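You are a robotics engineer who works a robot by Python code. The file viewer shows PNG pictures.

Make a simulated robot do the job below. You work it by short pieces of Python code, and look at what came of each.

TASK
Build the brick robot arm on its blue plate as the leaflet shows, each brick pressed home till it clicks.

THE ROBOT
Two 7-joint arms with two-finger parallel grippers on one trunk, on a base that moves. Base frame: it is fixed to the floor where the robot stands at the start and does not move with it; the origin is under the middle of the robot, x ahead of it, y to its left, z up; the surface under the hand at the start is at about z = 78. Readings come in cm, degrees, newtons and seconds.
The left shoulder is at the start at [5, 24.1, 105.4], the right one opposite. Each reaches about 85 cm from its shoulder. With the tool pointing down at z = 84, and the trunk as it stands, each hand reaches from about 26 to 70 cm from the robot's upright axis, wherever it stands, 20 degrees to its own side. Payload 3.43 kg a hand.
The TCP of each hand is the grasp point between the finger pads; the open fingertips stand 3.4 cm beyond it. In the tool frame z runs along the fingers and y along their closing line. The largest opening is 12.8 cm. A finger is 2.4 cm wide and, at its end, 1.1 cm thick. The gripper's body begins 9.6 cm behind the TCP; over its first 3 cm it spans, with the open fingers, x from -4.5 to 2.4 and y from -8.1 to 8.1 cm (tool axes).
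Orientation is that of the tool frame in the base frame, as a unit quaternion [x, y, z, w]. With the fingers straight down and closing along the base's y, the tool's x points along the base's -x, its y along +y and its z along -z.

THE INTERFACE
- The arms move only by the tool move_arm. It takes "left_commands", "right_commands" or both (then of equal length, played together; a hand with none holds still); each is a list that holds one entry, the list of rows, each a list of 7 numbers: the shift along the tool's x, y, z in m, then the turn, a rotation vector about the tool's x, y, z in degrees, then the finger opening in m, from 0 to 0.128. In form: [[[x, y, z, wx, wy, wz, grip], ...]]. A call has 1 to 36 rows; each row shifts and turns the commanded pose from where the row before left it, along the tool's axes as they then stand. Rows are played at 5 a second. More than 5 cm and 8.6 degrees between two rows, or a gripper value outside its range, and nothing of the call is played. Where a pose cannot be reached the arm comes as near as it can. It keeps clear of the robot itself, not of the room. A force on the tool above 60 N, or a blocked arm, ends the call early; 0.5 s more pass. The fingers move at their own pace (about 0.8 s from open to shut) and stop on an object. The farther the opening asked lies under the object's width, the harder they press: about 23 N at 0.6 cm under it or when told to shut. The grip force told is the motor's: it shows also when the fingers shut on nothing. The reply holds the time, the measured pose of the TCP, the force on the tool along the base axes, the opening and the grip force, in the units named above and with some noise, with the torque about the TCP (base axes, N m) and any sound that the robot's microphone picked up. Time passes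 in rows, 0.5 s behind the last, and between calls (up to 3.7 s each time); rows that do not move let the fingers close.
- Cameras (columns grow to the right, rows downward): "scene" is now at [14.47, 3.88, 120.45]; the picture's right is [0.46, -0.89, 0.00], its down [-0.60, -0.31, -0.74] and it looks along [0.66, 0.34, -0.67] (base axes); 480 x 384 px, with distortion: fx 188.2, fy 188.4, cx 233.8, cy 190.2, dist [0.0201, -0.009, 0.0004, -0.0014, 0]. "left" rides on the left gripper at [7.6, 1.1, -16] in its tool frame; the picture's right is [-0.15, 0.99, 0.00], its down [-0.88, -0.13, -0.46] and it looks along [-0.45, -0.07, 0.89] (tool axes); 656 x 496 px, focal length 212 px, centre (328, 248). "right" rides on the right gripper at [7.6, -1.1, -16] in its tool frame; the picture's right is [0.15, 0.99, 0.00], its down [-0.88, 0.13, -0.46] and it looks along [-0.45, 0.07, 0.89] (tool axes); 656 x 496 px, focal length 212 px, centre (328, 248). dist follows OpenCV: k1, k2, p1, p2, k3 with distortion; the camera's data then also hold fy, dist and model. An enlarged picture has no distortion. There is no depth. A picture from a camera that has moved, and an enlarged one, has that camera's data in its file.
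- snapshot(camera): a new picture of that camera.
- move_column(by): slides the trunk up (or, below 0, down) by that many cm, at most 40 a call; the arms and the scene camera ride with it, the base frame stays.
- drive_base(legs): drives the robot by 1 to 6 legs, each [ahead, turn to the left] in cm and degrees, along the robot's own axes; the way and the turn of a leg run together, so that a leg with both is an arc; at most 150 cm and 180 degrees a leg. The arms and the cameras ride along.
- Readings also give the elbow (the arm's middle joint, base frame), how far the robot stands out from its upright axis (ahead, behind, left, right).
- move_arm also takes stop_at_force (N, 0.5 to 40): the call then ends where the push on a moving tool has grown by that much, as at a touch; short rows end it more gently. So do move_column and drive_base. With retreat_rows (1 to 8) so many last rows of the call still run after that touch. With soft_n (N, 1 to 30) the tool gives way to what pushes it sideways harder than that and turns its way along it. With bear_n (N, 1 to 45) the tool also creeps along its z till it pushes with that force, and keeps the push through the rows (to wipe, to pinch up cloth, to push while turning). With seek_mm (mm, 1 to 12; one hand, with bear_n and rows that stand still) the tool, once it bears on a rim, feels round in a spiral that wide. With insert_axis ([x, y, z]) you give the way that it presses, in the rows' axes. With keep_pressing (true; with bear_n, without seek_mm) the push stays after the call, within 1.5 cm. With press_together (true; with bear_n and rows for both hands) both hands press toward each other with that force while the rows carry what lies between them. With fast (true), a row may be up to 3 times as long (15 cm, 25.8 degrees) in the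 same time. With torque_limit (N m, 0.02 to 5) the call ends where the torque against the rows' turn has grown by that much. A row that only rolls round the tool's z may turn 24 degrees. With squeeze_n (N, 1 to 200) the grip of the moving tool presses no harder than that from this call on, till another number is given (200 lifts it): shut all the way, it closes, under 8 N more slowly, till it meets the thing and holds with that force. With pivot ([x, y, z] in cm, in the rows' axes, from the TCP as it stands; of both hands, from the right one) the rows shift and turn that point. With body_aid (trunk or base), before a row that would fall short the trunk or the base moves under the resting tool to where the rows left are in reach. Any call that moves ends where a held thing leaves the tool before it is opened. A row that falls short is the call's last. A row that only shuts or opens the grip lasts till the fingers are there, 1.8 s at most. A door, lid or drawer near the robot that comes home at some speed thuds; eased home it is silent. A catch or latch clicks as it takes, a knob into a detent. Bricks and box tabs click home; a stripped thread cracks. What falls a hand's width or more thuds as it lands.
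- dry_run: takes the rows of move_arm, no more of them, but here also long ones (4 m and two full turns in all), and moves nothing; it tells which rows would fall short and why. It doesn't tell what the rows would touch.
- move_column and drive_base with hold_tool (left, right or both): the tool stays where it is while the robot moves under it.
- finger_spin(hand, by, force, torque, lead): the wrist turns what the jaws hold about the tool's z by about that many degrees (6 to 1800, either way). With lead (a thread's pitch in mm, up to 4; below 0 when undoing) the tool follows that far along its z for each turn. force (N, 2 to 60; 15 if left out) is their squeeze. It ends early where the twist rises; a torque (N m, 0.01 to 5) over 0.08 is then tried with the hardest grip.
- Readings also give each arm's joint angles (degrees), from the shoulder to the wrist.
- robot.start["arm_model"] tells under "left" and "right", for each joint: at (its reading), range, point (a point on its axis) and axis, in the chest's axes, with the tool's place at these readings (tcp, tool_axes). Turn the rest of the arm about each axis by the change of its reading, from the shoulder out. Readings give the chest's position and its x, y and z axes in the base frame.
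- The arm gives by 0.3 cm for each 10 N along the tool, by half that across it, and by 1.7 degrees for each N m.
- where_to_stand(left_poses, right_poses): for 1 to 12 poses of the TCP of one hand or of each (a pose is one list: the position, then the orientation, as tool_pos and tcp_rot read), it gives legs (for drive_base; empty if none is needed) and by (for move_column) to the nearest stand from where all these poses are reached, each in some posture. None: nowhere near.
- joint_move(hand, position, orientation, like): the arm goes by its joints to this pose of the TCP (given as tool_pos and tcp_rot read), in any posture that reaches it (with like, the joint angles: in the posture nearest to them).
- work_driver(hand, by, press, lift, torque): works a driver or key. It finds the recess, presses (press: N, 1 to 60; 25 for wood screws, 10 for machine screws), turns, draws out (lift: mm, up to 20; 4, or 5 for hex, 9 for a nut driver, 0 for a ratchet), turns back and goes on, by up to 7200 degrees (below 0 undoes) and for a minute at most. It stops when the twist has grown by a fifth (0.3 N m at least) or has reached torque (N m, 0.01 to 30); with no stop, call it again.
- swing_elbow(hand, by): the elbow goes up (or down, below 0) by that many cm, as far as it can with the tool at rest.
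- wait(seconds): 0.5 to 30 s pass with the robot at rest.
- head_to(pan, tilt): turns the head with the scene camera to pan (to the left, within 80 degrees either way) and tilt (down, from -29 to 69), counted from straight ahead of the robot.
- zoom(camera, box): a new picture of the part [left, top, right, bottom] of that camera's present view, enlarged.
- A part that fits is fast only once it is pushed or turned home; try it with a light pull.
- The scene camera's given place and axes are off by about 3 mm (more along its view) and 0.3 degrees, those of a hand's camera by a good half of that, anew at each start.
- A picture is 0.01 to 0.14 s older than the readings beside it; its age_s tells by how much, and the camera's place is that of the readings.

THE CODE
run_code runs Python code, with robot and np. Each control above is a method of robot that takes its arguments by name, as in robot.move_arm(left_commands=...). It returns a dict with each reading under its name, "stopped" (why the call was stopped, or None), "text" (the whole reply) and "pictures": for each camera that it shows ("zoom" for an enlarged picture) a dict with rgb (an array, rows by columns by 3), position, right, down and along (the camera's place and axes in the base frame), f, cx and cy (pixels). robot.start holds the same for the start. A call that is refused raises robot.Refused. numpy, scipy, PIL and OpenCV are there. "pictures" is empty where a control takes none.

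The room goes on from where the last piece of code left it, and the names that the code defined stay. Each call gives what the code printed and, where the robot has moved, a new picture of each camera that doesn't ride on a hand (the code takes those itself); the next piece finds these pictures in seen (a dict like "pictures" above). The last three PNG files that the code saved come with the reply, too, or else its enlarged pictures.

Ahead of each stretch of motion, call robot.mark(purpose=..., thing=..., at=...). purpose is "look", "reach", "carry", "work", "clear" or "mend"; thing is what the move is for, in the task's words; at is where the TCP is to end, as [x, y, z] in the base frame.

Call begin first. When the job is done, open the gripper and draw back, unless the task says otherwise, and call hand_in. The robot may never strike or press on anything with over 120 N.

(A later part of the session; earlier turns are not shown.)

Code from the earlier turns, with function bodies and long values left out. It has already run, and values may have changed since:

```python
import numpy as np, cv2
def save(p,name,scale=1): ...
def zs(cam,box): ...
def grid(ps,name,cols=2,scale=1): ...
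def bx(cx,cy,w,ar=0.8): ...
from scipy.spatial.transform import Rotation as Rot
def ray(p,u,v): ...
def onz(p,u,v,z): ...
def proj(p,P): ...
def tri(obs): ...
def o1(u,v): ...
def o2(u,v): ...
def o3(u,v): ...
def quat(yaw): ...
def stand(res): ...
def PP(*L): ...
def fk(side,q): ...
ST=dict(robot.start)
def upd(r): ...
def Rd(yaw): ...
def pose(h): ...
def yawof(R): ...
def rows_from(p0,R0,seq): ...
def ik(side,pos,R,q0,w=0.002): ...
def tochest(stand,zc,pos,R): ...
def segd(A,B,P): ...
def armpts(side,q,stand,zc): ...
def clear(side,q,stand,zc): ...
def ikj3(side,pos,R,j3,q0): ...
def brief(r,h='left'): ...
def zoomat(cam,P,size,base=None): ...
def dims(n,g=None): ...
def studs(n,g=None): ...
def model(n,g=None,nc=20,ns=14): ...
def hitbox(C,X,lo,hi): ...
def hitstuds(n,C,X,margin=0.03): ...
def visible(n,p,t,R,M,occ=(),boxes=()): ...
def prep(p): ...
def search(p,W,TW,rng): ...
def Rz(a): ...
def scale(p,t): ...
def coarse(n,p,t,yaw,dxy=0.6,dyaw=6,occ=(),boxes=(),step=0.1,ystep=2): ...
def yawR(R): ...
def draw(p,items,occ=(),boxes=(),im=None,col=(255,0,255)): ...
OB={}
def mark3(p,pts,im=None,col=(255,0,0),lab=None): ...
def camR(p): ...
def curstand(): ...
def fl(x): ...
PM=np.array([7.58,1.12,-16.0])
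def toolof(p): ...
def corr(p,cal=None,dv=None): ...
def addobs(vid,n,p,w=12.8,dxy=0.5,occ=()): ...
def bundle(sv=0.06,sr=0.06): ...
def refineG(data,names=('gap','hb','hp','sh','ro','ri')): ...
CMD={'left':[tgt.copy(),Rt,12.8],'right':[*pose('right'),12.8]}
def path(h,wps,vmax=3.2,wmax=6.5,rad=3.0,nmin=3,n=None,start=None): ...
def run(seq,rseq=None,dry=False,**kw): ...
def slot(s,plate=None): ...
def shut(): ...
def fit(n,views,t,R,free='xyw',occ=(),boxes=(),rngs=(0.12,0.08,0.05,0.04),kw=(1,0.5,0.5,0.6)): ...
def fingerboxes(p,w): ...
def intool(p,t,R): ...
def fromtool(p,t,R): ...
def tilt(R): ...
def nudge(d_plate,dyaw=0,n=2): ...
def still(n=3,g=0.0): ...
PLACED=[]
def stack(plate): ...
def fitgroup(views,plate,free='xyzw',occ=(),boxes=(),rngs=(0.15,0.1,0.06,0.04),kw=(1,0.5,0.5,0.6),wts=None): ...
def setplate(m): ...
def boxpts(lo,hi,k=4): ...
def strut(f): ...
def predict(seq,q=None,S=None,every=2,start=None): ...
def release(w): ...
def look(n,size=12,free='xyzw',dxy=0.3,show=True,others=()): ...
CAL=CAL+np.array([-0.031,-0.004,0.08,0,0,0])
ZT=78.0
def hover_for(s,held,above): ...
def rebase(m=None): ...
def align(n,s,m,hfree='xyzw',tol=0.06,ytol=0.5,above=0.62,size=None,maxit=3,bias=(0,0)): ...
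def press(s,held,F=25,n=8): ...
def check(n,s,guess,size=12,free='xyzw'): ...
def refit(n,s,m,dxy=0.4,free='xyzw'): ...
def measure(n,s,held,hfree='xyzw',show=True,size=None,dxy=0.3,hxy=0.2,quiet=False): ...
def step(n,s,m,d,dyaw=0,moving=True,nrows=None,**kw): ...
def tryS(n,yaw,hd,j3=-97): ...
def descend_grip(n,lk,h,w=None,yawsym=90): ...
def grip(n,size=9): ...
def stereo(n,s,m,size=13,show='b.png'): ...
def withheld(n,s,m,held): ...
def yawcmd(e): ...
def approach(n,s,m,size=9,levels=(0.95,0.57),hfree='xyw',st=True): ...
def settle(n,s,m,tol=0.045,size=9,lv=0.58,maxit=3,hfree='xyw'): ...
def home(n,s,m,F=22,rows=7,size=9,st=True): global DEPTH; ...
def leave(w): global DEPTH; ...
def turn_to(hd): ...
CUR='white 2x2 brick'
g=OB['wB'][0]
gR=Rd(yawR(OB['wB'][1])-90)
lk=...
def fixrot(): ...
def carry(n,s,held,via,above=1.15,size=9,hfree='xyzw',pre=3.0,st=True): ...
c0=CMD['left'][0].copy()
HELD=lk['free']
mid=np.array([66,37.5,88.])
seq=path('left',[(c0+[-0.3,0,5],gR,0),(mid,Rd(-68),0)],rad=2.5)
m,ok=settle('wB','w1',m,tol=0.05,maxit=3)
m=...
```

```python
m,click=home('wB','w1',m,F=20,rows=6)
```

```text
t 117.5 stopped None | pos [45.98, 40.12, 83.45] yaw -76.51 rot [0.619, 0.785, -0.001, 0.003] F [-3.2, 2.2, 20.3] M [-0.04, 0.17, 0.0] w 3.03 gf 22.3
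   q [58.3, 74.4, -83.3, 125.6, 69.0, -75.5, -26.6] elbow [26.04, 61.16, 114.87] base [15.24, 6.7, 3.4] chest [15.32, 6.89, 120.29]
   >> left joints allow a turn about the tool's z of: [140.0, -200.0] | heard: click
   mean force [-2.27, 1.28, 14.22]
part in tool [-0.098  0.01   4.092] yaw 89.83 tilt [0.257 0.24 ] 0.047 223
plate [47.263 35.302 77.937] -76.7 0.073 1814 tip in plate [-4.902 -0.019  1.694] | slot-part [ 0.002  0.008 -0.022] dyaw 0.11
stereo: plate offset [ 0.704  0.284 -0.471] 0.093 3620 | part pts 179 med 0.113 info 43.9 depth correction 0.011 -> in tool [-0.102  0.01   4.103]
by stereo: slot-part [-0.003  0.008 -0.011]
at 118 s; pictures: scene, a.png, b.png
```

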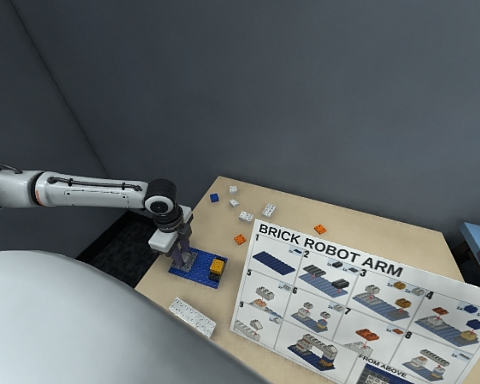

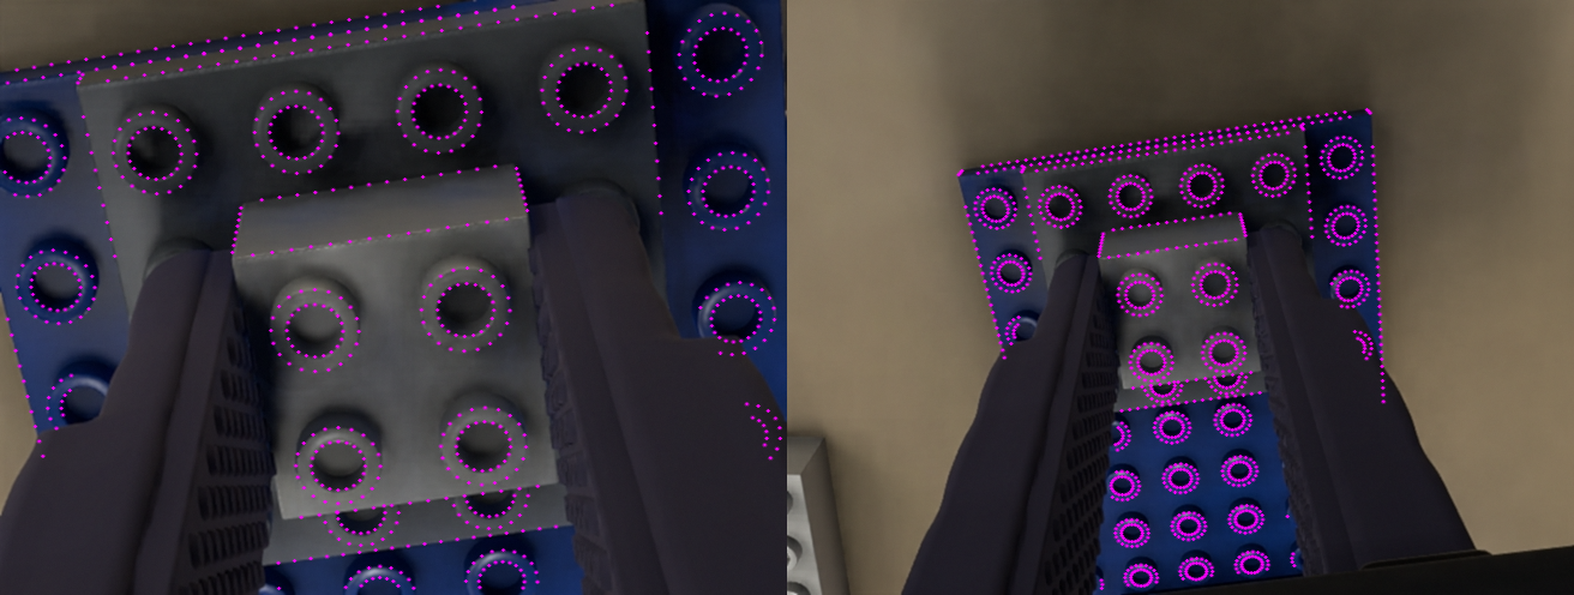

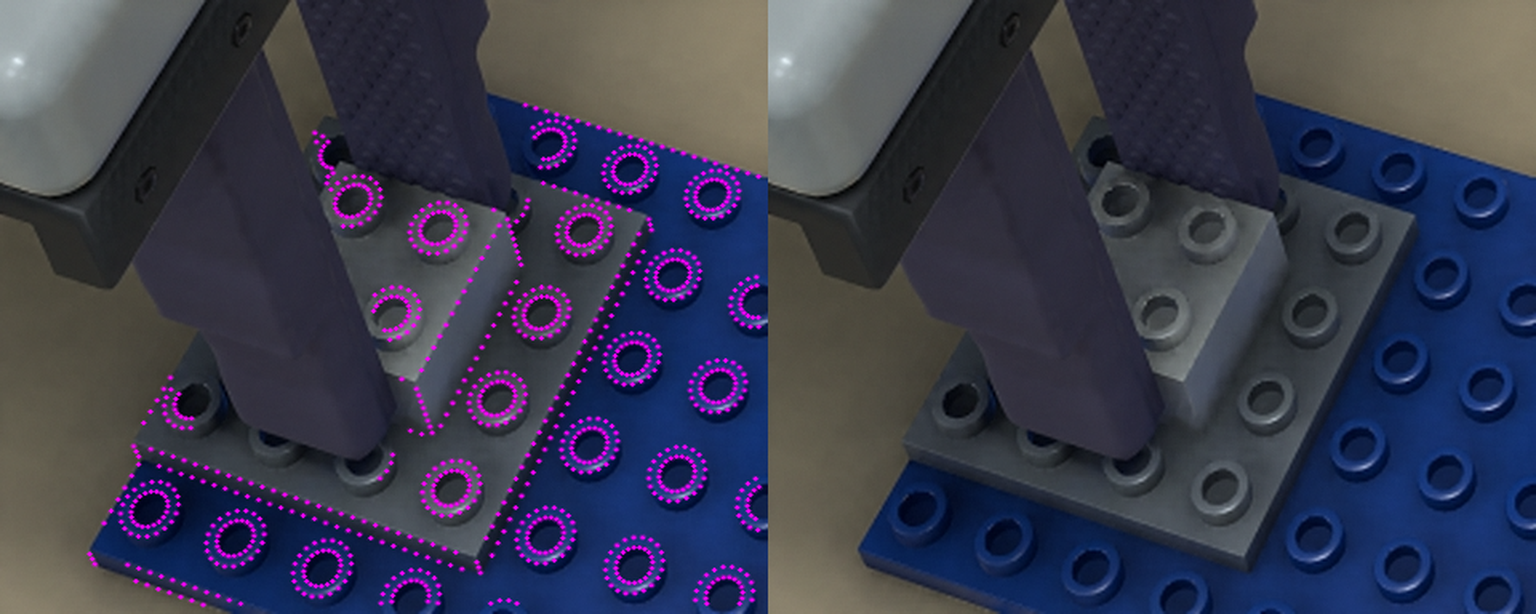

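```python
PLACED.append(('wB','w1'))
c0=leave(4.8); R0=CMD['left'][1]
CUR='orange 2x2 plate'; g=OB['o1'][0]; gR=Rd(yawR(OB['o1'][1])-90)
seq=path('left',[(c0+[0,0,5],R0,4.8),(np.r_[g[:2]+[-2,1.5],88],gR,5),(np.r_[g[:2],83.6],gR,5)],rad=3); print(len(seq)); predict(seq)
robot.mark(purpose='reach',thing=CUR,at=fl(np.r_[g[:2],81.6]))
r=run(seq); lk=look('o1',8,dxy=0.4); rebase(lk); OB['o1']=(lk['t'],lk['R'])
if np.hypot(*lk['fixed'][0][:2])<0.7 and abs(lk['fixed'][0][2]-lk['free'][0][2])<0.25:
    r=descend_grip('o1',lk,0.2); lk=look('o1',8)
    if 3.42<(lk['fixed'][0][2]+lk['free'][0][2])/2<3.72: lk=grip('o1',8)
```

```text
t 118.5 stopped None | pos [46.09, 40.15, 83.36] yaw -76.51 rot [0.619, 0.785, -0.001, 0.002] F [0.9, -0.5, -0.2] M [0.02, 0.01, 0.0] w 4.75 gf 0.0
   q [58.3, 74.3, -83.3, 125.6, 68.9, -75.6, -26.6] elbow [26.04, 61.16, 114.87] base [15.24, 6.7, 3.4] chest [15.37, 7.07, 120.27]
   >> left joints allow a turn about the tool's z of: [140.0, -200.0]
12
  min clearance upper-arm axis 31.6, forearm axis 12.9, hand surface 7.9 end q [ 69.  38. -84.  92.  73. -84. -65.] elbow [ 42.  50. 111.]
t 121.4 stopped None | pos [62.08, 28.56, 83.69] yaw -115.16 rot [0.844, 0.536, 0.0, 0.001] F [0.0, -0.3, -0.3] M [0.03, 0.0, 0.02] w 4.96 gf 0.0
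   q [68.4, 38.3, -82.9, 92.5, 73.0, -84.1, -64.5] elbow [41.59, 50.51, 111.01] base [15.24, 6.7, 3.4] chest [15.4, 7.08, 120.21]
   >> left joints allow a turn about the tool's z of: [110.0, -260.0]
   err vs cmd [-0.038 -0.146  0.09 ] [-0.097 -0.062 -0.081] clr 12.6
tool by pic [62.116 28.483 83.642] -115.13
  z fixed o1 [62.048 28.704 78.015] -25.16 0.067 264 in tool [ 0.197 -0.168  5.626] yaw 89.97
  z free  o1 [61.995 28.637 77.786] -25.25 0.066 265 in tool [ 0.114 -0.187  5.856] yaw 89.87
t 122.5 stopped None | pos [61.96, 28.79, 81.59] yaw -115.16 rot [0.844, 0.536, -0.001, 0.002] F [0.2, -0.1, -1.0] M [0.01, 0.01, 0.01] w 4.96 gf 0.1
   q [66.3, 38.1, -83.7, 91.1, 71.4, -81.8, -65.2] elbow [41.38, 50.34, 110.06] base [15.24, 6.7, 3.4] chest [15.4, 7.08, 120.21]
   >> left joints allow a turn about the tool's z of: [110.0, -270.0]
   err vs cmd [-0.026  0.044  0.08 ] [-0.255 -0.026 -0.081] clr 12.7
tool by pic [62.006 28.836 81.594] -115.21
  z fixed o1 [62.068 28.799 78.015] -25.35 0.067 265 in tool [0.01  0.064 3.579] yaw 89.86
  z free  o1 [62.043 28.762 77.907] -25.38 0.061 265 in tool [-0.034  0.057  3.687] yaw 89.84
t 123.5 stopped None | pos [62.01, 28.84, 81.59] yaw -115.16 rot [0.844, 0.536, -0.001, 0.002] F [0.2, 0.7, -0.5] M [-0.02, 0.0, 0.0] w 3.07 gf 23.1
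   q [66.3, 38.1, -83.6, 91.0, 71.4, -81.8, -65.3] elbow [41.38, 50.34, 110.06] base [15.24, 6.7, 3.4] chest [15.4, 7.08, 120.21]
   >> left joints allow a turn about the tool's z of: [110.0, -270.0]
   err vs cmd [0.024 0.094 0.08 ] [-0.255 -0.026 -0.081] clr 12.7
tool by pic [62.054 28.882 81.604] -115.22
  z fixed o1 [62.074 28.849 78.015] -25.35 0.067 228 in tool [-0.003  0.022  3.589] yaw 89.87
  z free  o1 [62.065 28.834 77.973] -25.35 0.064 228 in tool [-0.02  0.02  3.63] yaw 89.87
at 123 s; pictures: scene, a.png
```

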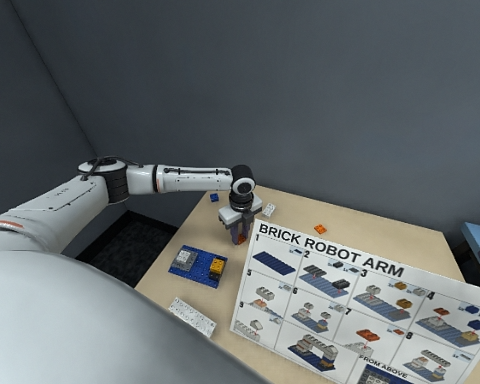

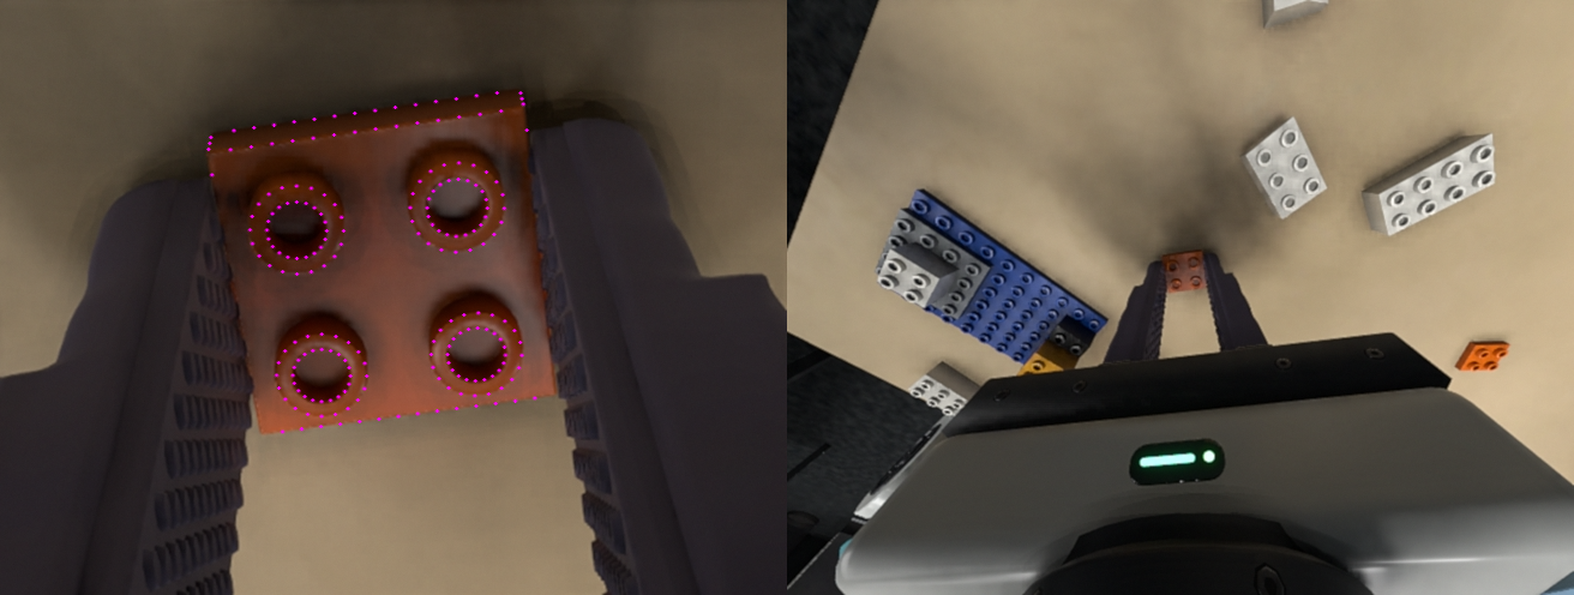

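```python
c0=CMD['left'][0].copy(); HELD=((lk['free'][0]+lk['fixed'][0])/2,lk['free'][1])
m=carry('o1','oa',HELD,[(c0+[-0.5,0.5,6.5],-112)],above=0.95)
```

```text
12
  min clearance upper-arm axis 31.6, forearm axis 12.7, hand surface 8.1 end q [ 61.  75. -81. 128.  72. -79. -26.] elbow [ 26.  61. 116.]
t 126.2 stopped None | pos [45.87, 40.08, 85.57] yaw -76.76 rot [0.621, 0.784, -0.002, 0.001] F [-1.3, -0.4, 0.6] M [0.01, 0.0, 0.0] w 3.07 gf 23.0
   q [58.8, 75.4, -79.7, 127.6, 71.6, -78.9, -26.8] elbow [25.53, 61.51, 115.48] base [15.24, 6.7, 3.4] chest [15.29, 7.08, 120.29]
   >> left joints allow a turn about the tool's z of: [140.0, -200.0]
   err vs cmd [-0.266  0.1   -0.204] [-0.251  0.052 -0.19 ] clr 20.6
part in tool [0.052 0.025 3.423] yaw 90.13 tilt [0.274 0.16 ] 0.083 218
plate [47.34  35.391 78.118] -76.6 0.07 2066 tip in plate [-4.877 -0.145  3.909] | slot-part [ 0.129  0.119 -0.987] dyaw -0.05
stereo: plate offset [ 0.746  0.236 -0.638] 0.085 3598 | part pts 154 med 0.147 info 42.9 depth correction 0.074 -> in tool [0.024 0.022 3.497]
by stereo: slot-part [ 0.1    0.123 -0.912]
at 126 s; pictures: scene, a.png, b.png
```

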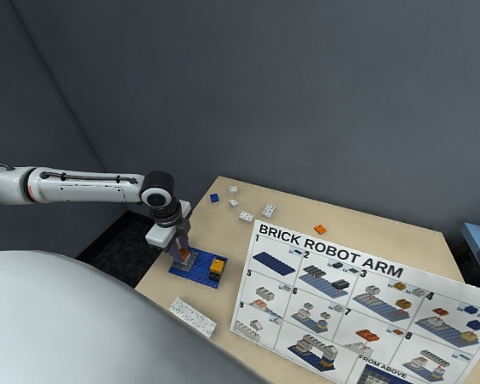

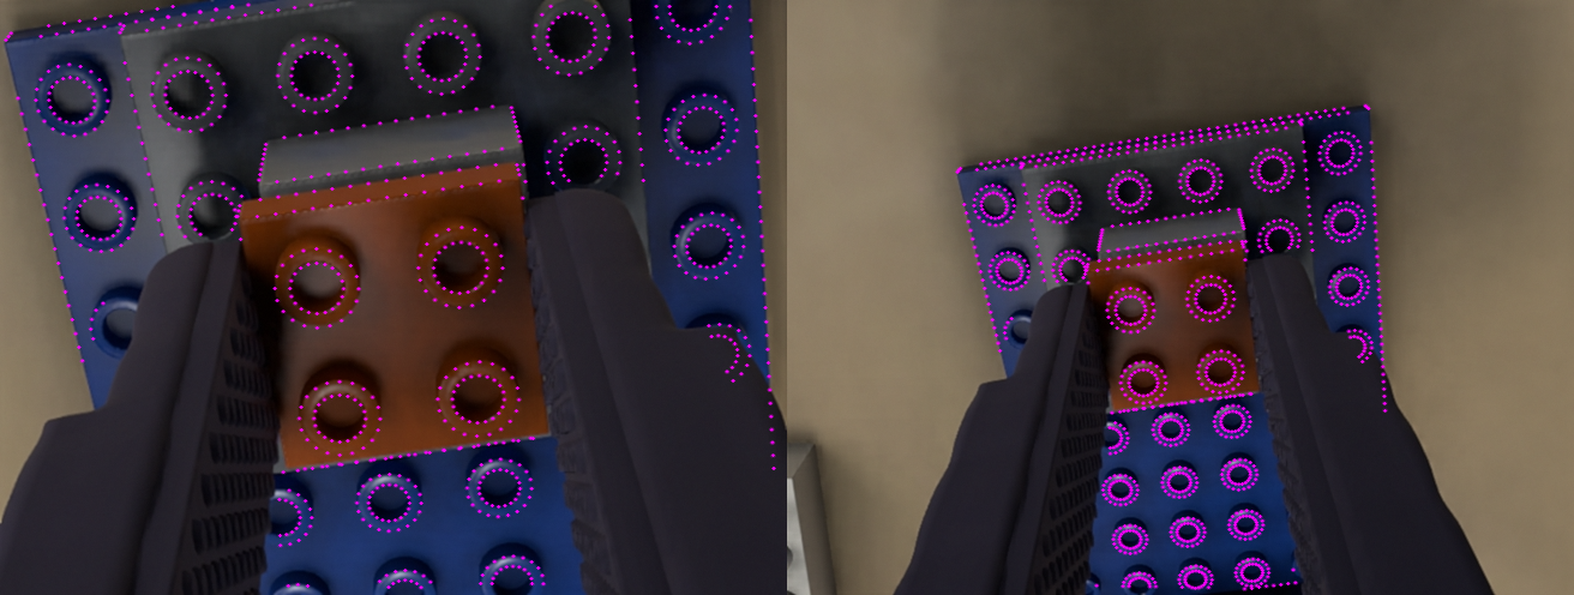

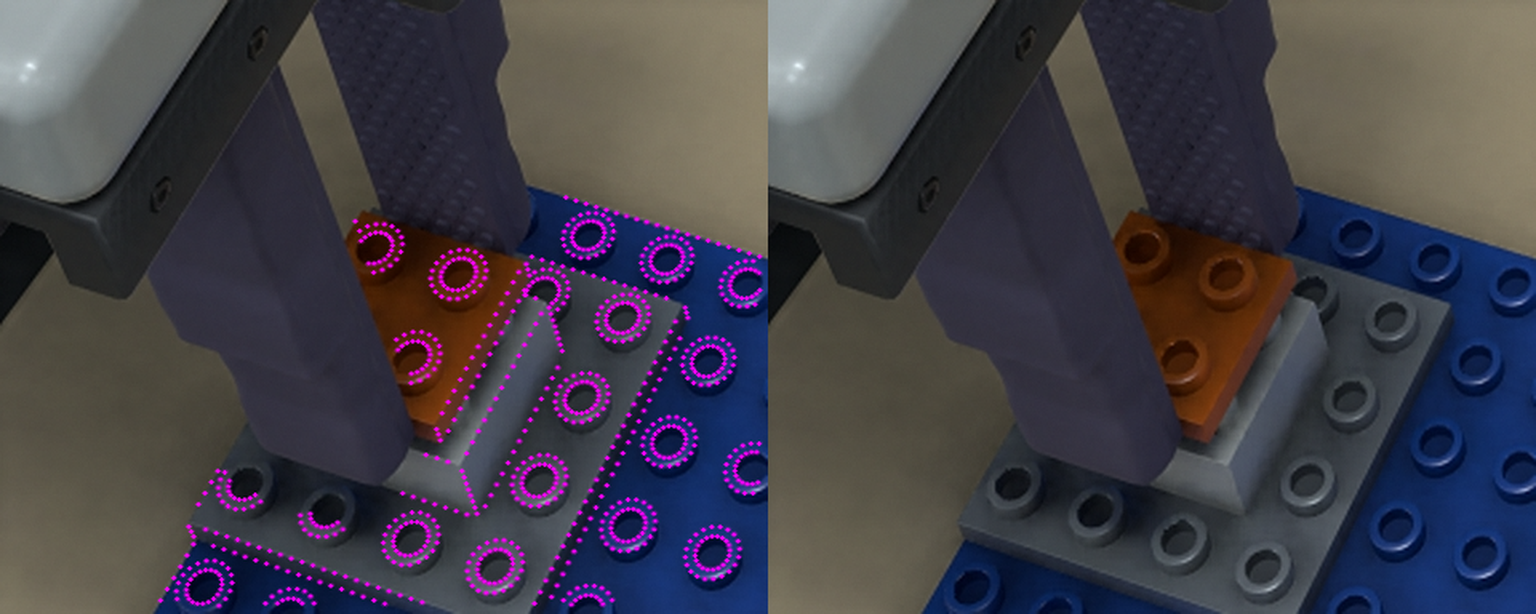

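```python
def atdepth(held,z):
    C=PM+CAL[:3]; t=held[0]; return (C+(t-C)*(z-C[2])/(t[2]-C[2]),held[1])
m=withheld('o1','oa',m,atdepth(m['hs'],3.51)); print(m['d'])
m,ok=settle('o1','oa',m,tol=0.055,maxit=3,lv=0.6)
if ok: m,click=home('o1','oa',m,F=18,rows=6)
```

```text
[ 0.095  0.123 -0.899]
t 126.8 stopped None | pos [46.17, 39.99, 85.46] yaw -76.76 rot [0.621, 0.784, -0.002, 0.002] F [0.4, -0.6, -0.1] M [-0.02, 0.04, 0.01] w 3.07 gf 22.6
   q [58.5, 75.0, -79.9, 127.3, 71.2, -78.7, -26.7] elbow [26.0, 61.23, 115.43] base [15.24, 6.7, 3.4] chest [15.3, 7.07, 120.29]
   >> left joints allow a turn about the tool's z of: [140.0, -200.0]
   err vs cmd [ 0.059 -0.041  0.111] [-0.322 -0.038 -0.19 ] clr 20.5
part in tool [0.04  0.019 3.51 ] yaw 89.84 tilt [0.275 0.16 ] 0.073 223
plate [47.364 35.303 78.044] -76.62 0.065 2031 tip in plate [-4.777 -0.044  3.622] | slot-part [ 0.018  0.025 -0.611] dyaw 0.25
   commanded [ 0.095  0.123 -0.299] achieved [ 0.1    0.101 -0.288] dq [-0.3 -0.4 -0.2 -0.3 -0.4  0.2  0.1]
t 128.2 stopped None | pos [46.18, 39.96, 84.76] yaw -76.77 rot [0.621, 0.784, -0.001, 0.002] F [-3.5, 1.9, 19.2] M [-0.01, 0.1, -0.01] w 3.07 gf 22.9
   q [57.7, 74.6, -80.2, 126.6, 70.3, -78.0, -26.7] elbow [26.18, 61.52, 115.0] base [15.24, 6.7, 3.4] chest [15.23, 7.14, 120.46]
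   >> left joints allow a turn about the tool's z of: [140.0, -200.0] | heard: click
   mean force [-2.29, 1.03, 12.7]
part in tool [0.037 0.016 3.51 ] yaw 90.02 tilt [0.275 0.16 ] 0.077 222
plate [47.286 35.344 77.931] -76.72 0.071 2059 tip in plate [-4.771 -0.01   3.034] | slot-part [ 0.008 -0.006 -0.024] dyaw 0.04
stereo: plate offset [ 0.783  0.271 -0.443] 0.095 3640 | part pts 151 med 0.106 info 44.6 depth correction 0.007 -> in tool [0.034 0.016 3.517]
by stereo: slot-part [ 0.005 -0.005 -0.016]
at 128 s; pictures: scene, a.png, b.png
```

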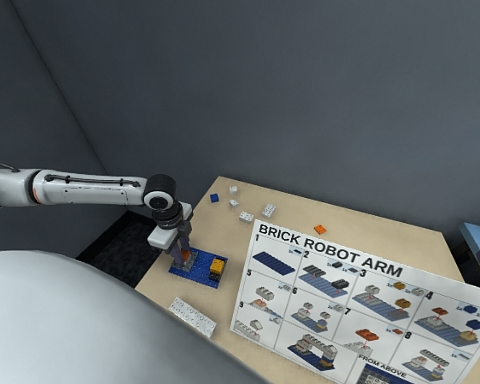

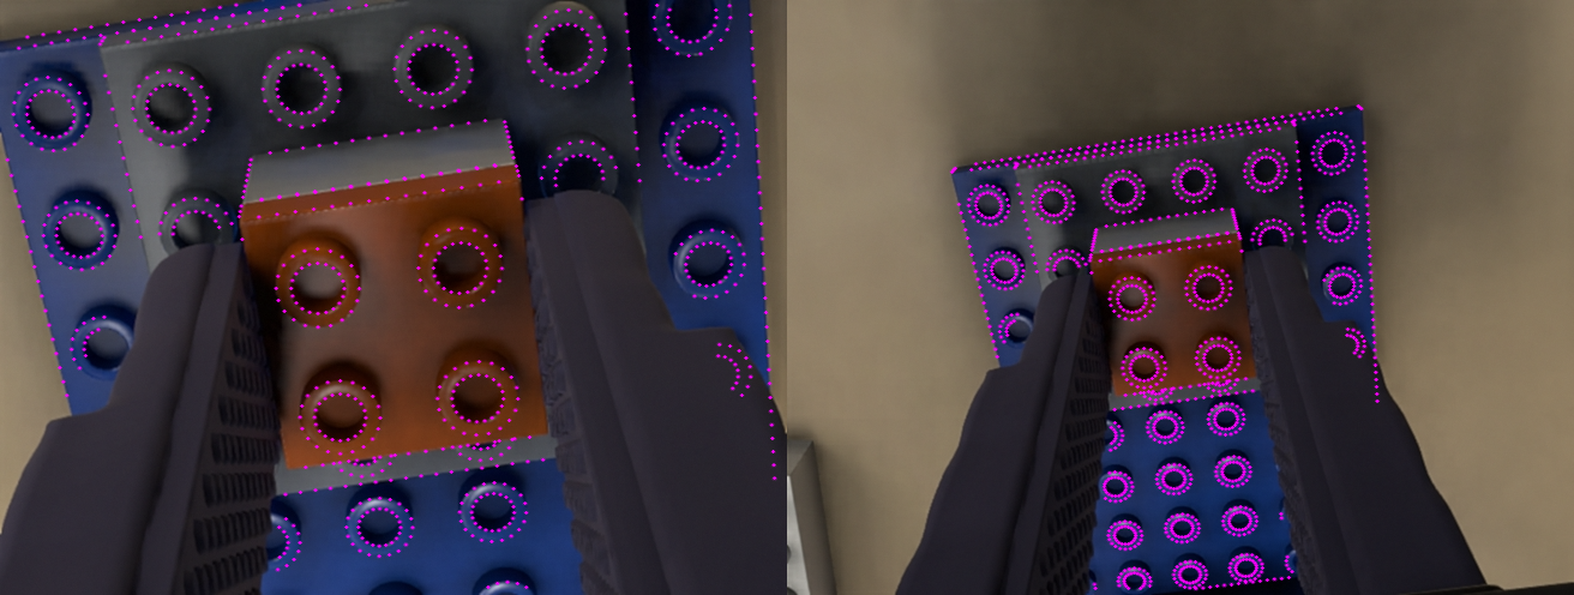

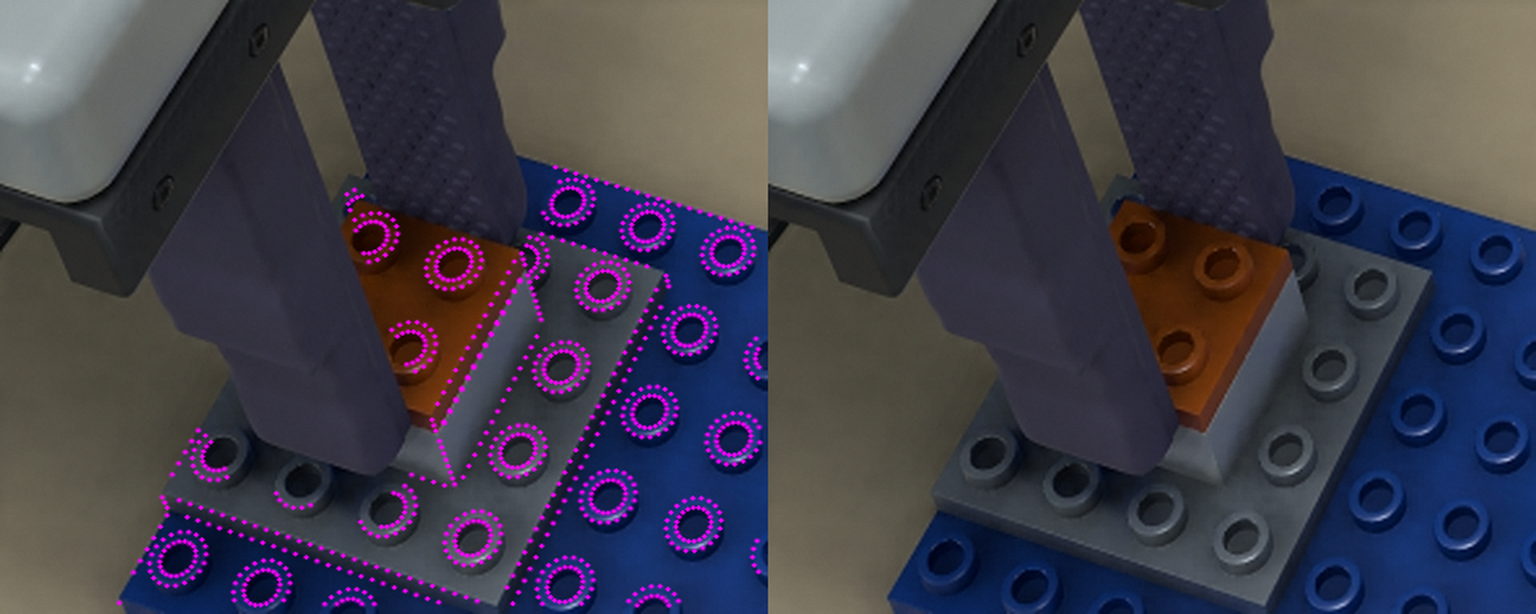

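```python
PLACED.append(('o1','oa'))
def fetch(n,yaw,via,h=0.8,w=5.0,size=9):
    g=OB[n][0]; gR=Rd(yaw); e=np.r_[g[:2],ZT+3.4+h]
    seq=path('left',[(p,Rd(a),w) for p,a in via]+[(e+[0,0,4.5],gR,w),(e,gR,w)],rad=2.5); print(len(seq)); predict(seq)
    dr=run(seq,dry=True)
    if 'every row' not in dr: print(dr); return None
    robot.mark(purpose='reach',thing=CUR,at=fl(e))
    r=run(seq); lk=look(n,size,dxy=0.45); rebase(lk); OB[n]=(lk['t'],lk['R'])
    t=(lk['fixed'][0]+lk['free'][0])/2
    if abs(t[0])>0.25 or abs(t[1])>0.35 or abs(t[2]-3.385-h)>0.22: descend_grip(n,lk,h)
    return grip(n,size)
c0=leave(4.8); y0=yawof(CMD['left'][1])
CUR='blue 2x2 brick'
lk=fetch('blue',yawR(OB['blue'][1]),[(c0+[0,0,3.5],y0)])
if lk and 2.9<ST['left_width']<3.3:
    c0=CMD['left'][0].copy(); HELD=((lk['free'][0]+lk['fixed'][0])/2,lk['free'][1])
    m=carry('blue','blue',HELD,[(c0+[-0.5,-0.3,6],-45)],above=1.0)
```

```text
t 129.9 stopped None | pos [46.26, 40.13, 84.8] yaw -76.76 rot [0.621, 0.784, -0.002, 0.001] F [-0.9, 1.0, 0.6] M [-0.03, 0.0, 0.02] w 4.78 gf 0.1
   q [57.8, 74.6, -80.0, 126.6, 70.4, -78.1, -26.8] elbow [26.18, 61.52, 115.0] base [15.24, 6.7, 3.4] chest [15.4, 7.12, 120.37]
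   >> left joints allow a turn about the tool's z of: [140.0, -200.0]
14
  min clearance upper-arm axis 28.5, forearm axis 21.1, hand surface 16.0 end q [ 71.  30. -75.  36.  76. -79. -41.] elbow [ 44.  47. 112.]
t 133.2 stopped None | pos [73.78, 48.2, 82.4] yaw -42.82 rot [0.365, 0.931, 0.0, 0.004] F [0.2, 0.1, -0.2] M [0.02, -0.02, -0.02] w 4.98 gf 0.1
   q [69.8, 30.8, -72.0, 37.2, 73.9, -80.2, -41.2] elbow [44.21, 47.17, 111.55] base [15.24, 6.7, 3.4] chest [15.35, 7.05, 120.52]
   >> left joints allow a turn about the tool's z of: [130.0, -210.0]
   err vs cmd [-0.09  -0.011  0.2  ] [-0.166 -0.427 -0.247] clr 27.7
tool by pic [74.021 48.182 82.458] -42.83
  z fixed blue [73.866 48.178 78.015] -42.77 0.061 274 in tool [ 0.146 -0.117  4.442] yaw 0.06
  z free  blue [73.873 48.17  77.989] -42.8 0.055 274 in tool [ 0.136 -0.118  4.468] yaw 0.03
t 134.0 stopped None | pos [73.58, 48.16, 82.33] yaw -42.82 rot [0.365, 0.931, 0.0, 0.004] F [-0.8, -0.3, -0.2] M [0.0, 0.03, 0.03] w 4.98 gf 0.0
   q [69.4, 31.3, -72.0, 38.1, 73.9, -80.0, -40.7] elbow [44.22, 47.39, 111.33] base [15.24, 6.7, 3.4] chest [15.35, 7.05, 120.52]
   >> left joints allow a turn about the tool's z of: [130.0, -210.0]
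   err vs cmd [-0.124 -0.025  0.171] [-0.166 -0.427 -0.247] clr 27.9
t 135.0 stopped None | pos [73.57, 48.17, 82.32] yaw -42.82 rot [0.365, 0.931, 0.0, 0.004] F [-0.9, 0.0, -0.4] M [-0.01, 0.01, -0.01] w 3.05 gf 22.9
   q [69.3, 31.3, -72.0, 38.1, 73.9, -80.0, -40.7] elbow [44.22, 47.39, 111.33] base [15.24, 6.7, 3.4] chest [15.35, 7.05, 120.52]
   >> left joints allow a turn about the tool's z of: [130.0, -210.0]
   err vs cmd [-0.134 -0.015  0.161] [-0.166 -0.427 -0.247] clr 27.8
tool by pic [73.708 48.213 82.257] -42.78
  z fixed blue [73.743 48.225 78.015] -42.72 0.044 237 in tool [0.015 0.026 4.242] yaw 0.06
  z free  blue [73.742 48.225 78.017] -42.72 0.044 237 in tool [0.016 0.026 4.24 ] yaw 0.06
16
  min clearance upper-arm axis 29.2, forearm axis 11.7, hand surface 5.1 end q [ 61.  53. -77. 126.  70. -91.  -9.] elbow [ 35.  56. 111.]
t 138.6 stopped None | pos [48.79, 29.07, 87.54] yaw -76.76 rot [0.621, 0.784, -0.001, 0.001] F [-0.5, -0.3, 0.5] M [-0.03, -0.02, -0.01] w 3.05 gf 22.7
   q [61.9, 53.3, -78.2, 125.8, 70.3, -90.4, -9.5] elbow [35.47, 56.31, 111.25] base [15.24, 6.7, 3.4] chest [15.35, 7.05, 120.55]
   >> left joints allow a turn about the tool's z of: [160.0, -190.0]
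   err vs cmd [ 0.056 -0.024 -0.196] [-0.161 -0.019  0.014] clr 9.3
part in tool [-0.012  0.016  4.28 ] yaw 0.14 tilt [0.439 0.082] 0.085 235
plate [47.473 35.494 78.179] -76.73 0.084 2911 tip in plate [ 6.539 -0.061  5.705] | slot-part [-0.153  0.045 -0.645] dyaw -0.08
stereo: plate offset [ 0.709  0.181 -0.698] 0.084 2708 | part pts 120 med 0.267 info 13.4 depth correction -0.138 -> in tool [0.04  0.022 4.141]
by stereo: slot-part [-0.101  0.039 -0.783]
at 139 s; pictures: scene, a.png, b.png
```

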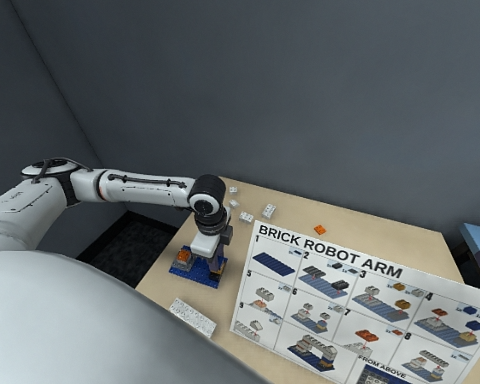

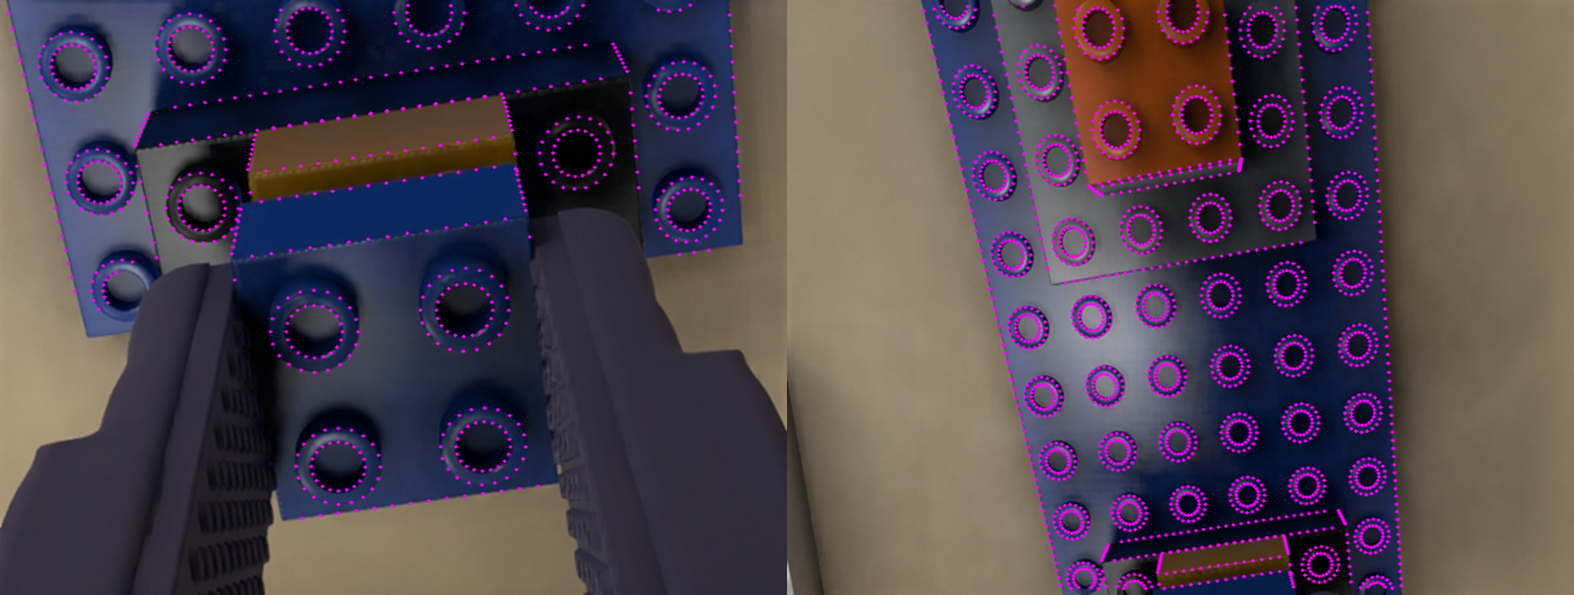

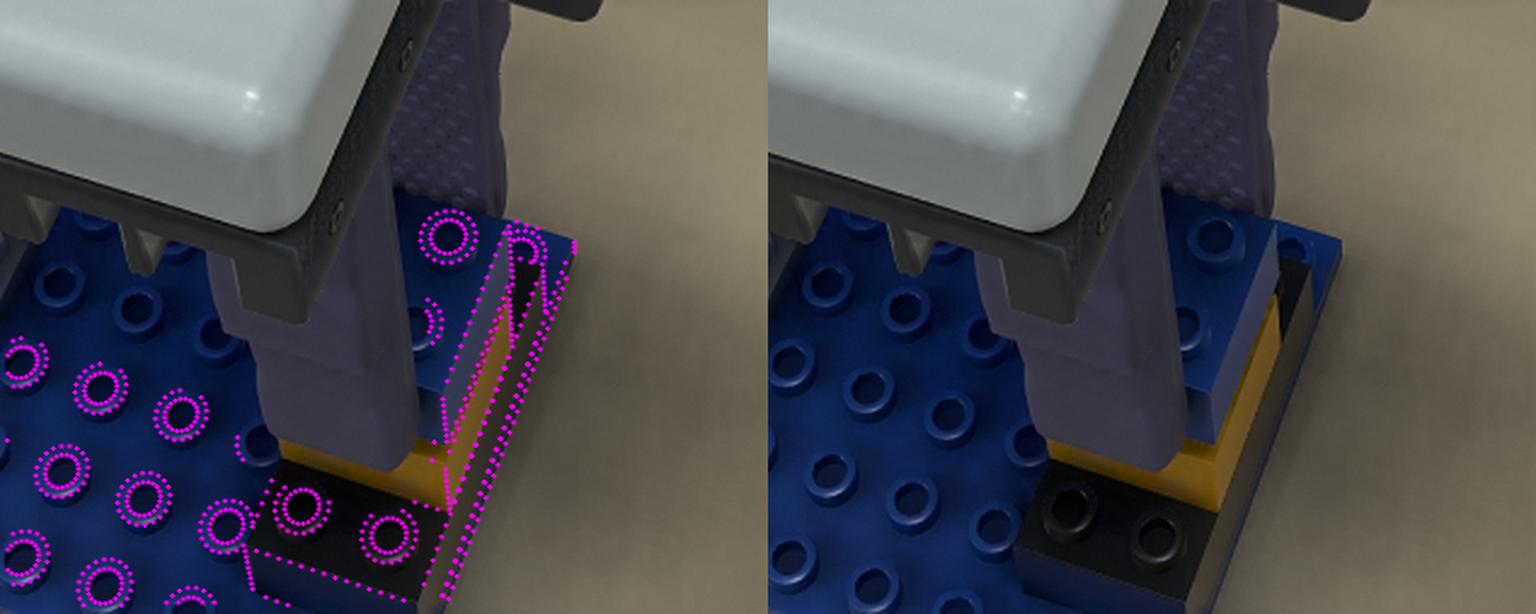

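```python
m=withheld('blue','blue',m,m['hs'])
m,ok=settle('blue','blue',m,tol=0.055,maxit=3,lv=0.6)
if ok: m,click=home('blue','blue',m,F=20,rows=6)
```

```text
t 139.3 stopped None | pos [48.74, 29.32, 87.4] yaw -76.76 rot [0.621, 0.784, -0.001, 0.001] F [0.6, 0.2, 0.0] M [0.0, 0.02, 0.04] w 3.05 gf 23.5
   q [61.8, 53.7, -78.2, 125.8, 70.2, -90.2, -9.7] elbow [35.35, 56.36, 111.23] base [15.24, 6.7, 3.4] chest [15.35, 7.05, 120.55]
   >> left joints allow a turn about the tool's z of: [160.0, -190.0]
   err vs cmd [-0.125  0.115  0.021] [-0.161 -0.019  0.014] clr 9.5
part in tool [0.044 0.02  4.141] yaw 0.03 tilt [0.439 0.081] 0.089 231
plate [47.501 35.382 78.102] -76.75 0.081 2914 tip in plate [ 6.328 -0.043  5.624] | slot-part [ 0.113  0.023 -0.702] dyaw -0.05
   commanded [-0.101  0.039 -0.183] achieved [-0.211  0.018 -0.081] dq [-0.1  0.4  0.   0.  -0.1  0.2 -0.2]
t 139.9 stopped None | pos [48.68, 29.15, 87.31] yaw -76.76 rot [0.621, 0.784, -0.001, 0.001] F [0.7, 0.1, -0.6] M [-0.03, 0.0, 0.02] w 3.05 gf 22.3
   q [61.7, 53.5, -78.3, 125.7, 70.0, -90.1, -9.7] elbow [35.43, 56.15, 111.29] base [15.24, 6.7, 3.4] chest [15.35, 7.05, 120.55]
   >> left joints allow a turn about the tool's z of: [160.0, -190.0]
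   err vs cmd [-0.189 -0.022 -0.   ] [-0.161 -0.019  0.014] clr 9.4
part in tool [0.051 0.02  4.141] yaw 0.07 tilt [0.439 0.082] 0.081 231
plate [47.493 35.413 78.164] -76.77 0.081 2940 tip in plate [ 6.436 -0.027  5.513] | slot-part [ 0.013  0.007 -0.591] dyaw -0.05
   commanded [ 0.113  0.023 -0.102] achieved [ 0.108  0.017 -0.111] dq [-0.1 -0.2 -0.1 -0.1 -0.2  0.1  0. ]
t 141.3 stopped None | pos [48.81, 29.1, 86.64] yaw -76.77 rot [0.621, 0.784, 0.0, 0.003] F [-3.2, 2.6, 20.0] M [0.07, 0.1, -0.03] w 3.05 gf 22.9
   q [60.9, 53.3, -78.6, 125.1, 68.9, -89.5, -10.0] elbow [35.46, 56.3, 111.26] base [15.24, 6.7, 3.4] chest [15.17, 7.09, 120.39]
   >> left joints allow a turn about the tool's z of: [160.0, -190.0] | heard: click
   mean force [-2.35, 1.95, 13.78]
part in tool [0.039 0.025 4.141] yaw 0.03 tilt [0.439 0.081] 0.087 236
plate [47.377 35.463 78.156] -76.71 0.083 2915 tip in plate [ 6.451 -0.017  4.926] | slot-part [-0.014 -0.008 -0.004] dyaw 0.01
stereo: plate offset [ 0.807  0.242 -0.705] 0.095 2606 | part pts 120 med 0.086 info 24.8 depth correction -0.012 -> in tool [0.044 0.025 4.129]
by stereo: slot-part [-0.009 -0.009 -0.016]
at 141 s; pictures: scene, a.png, b.png
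```

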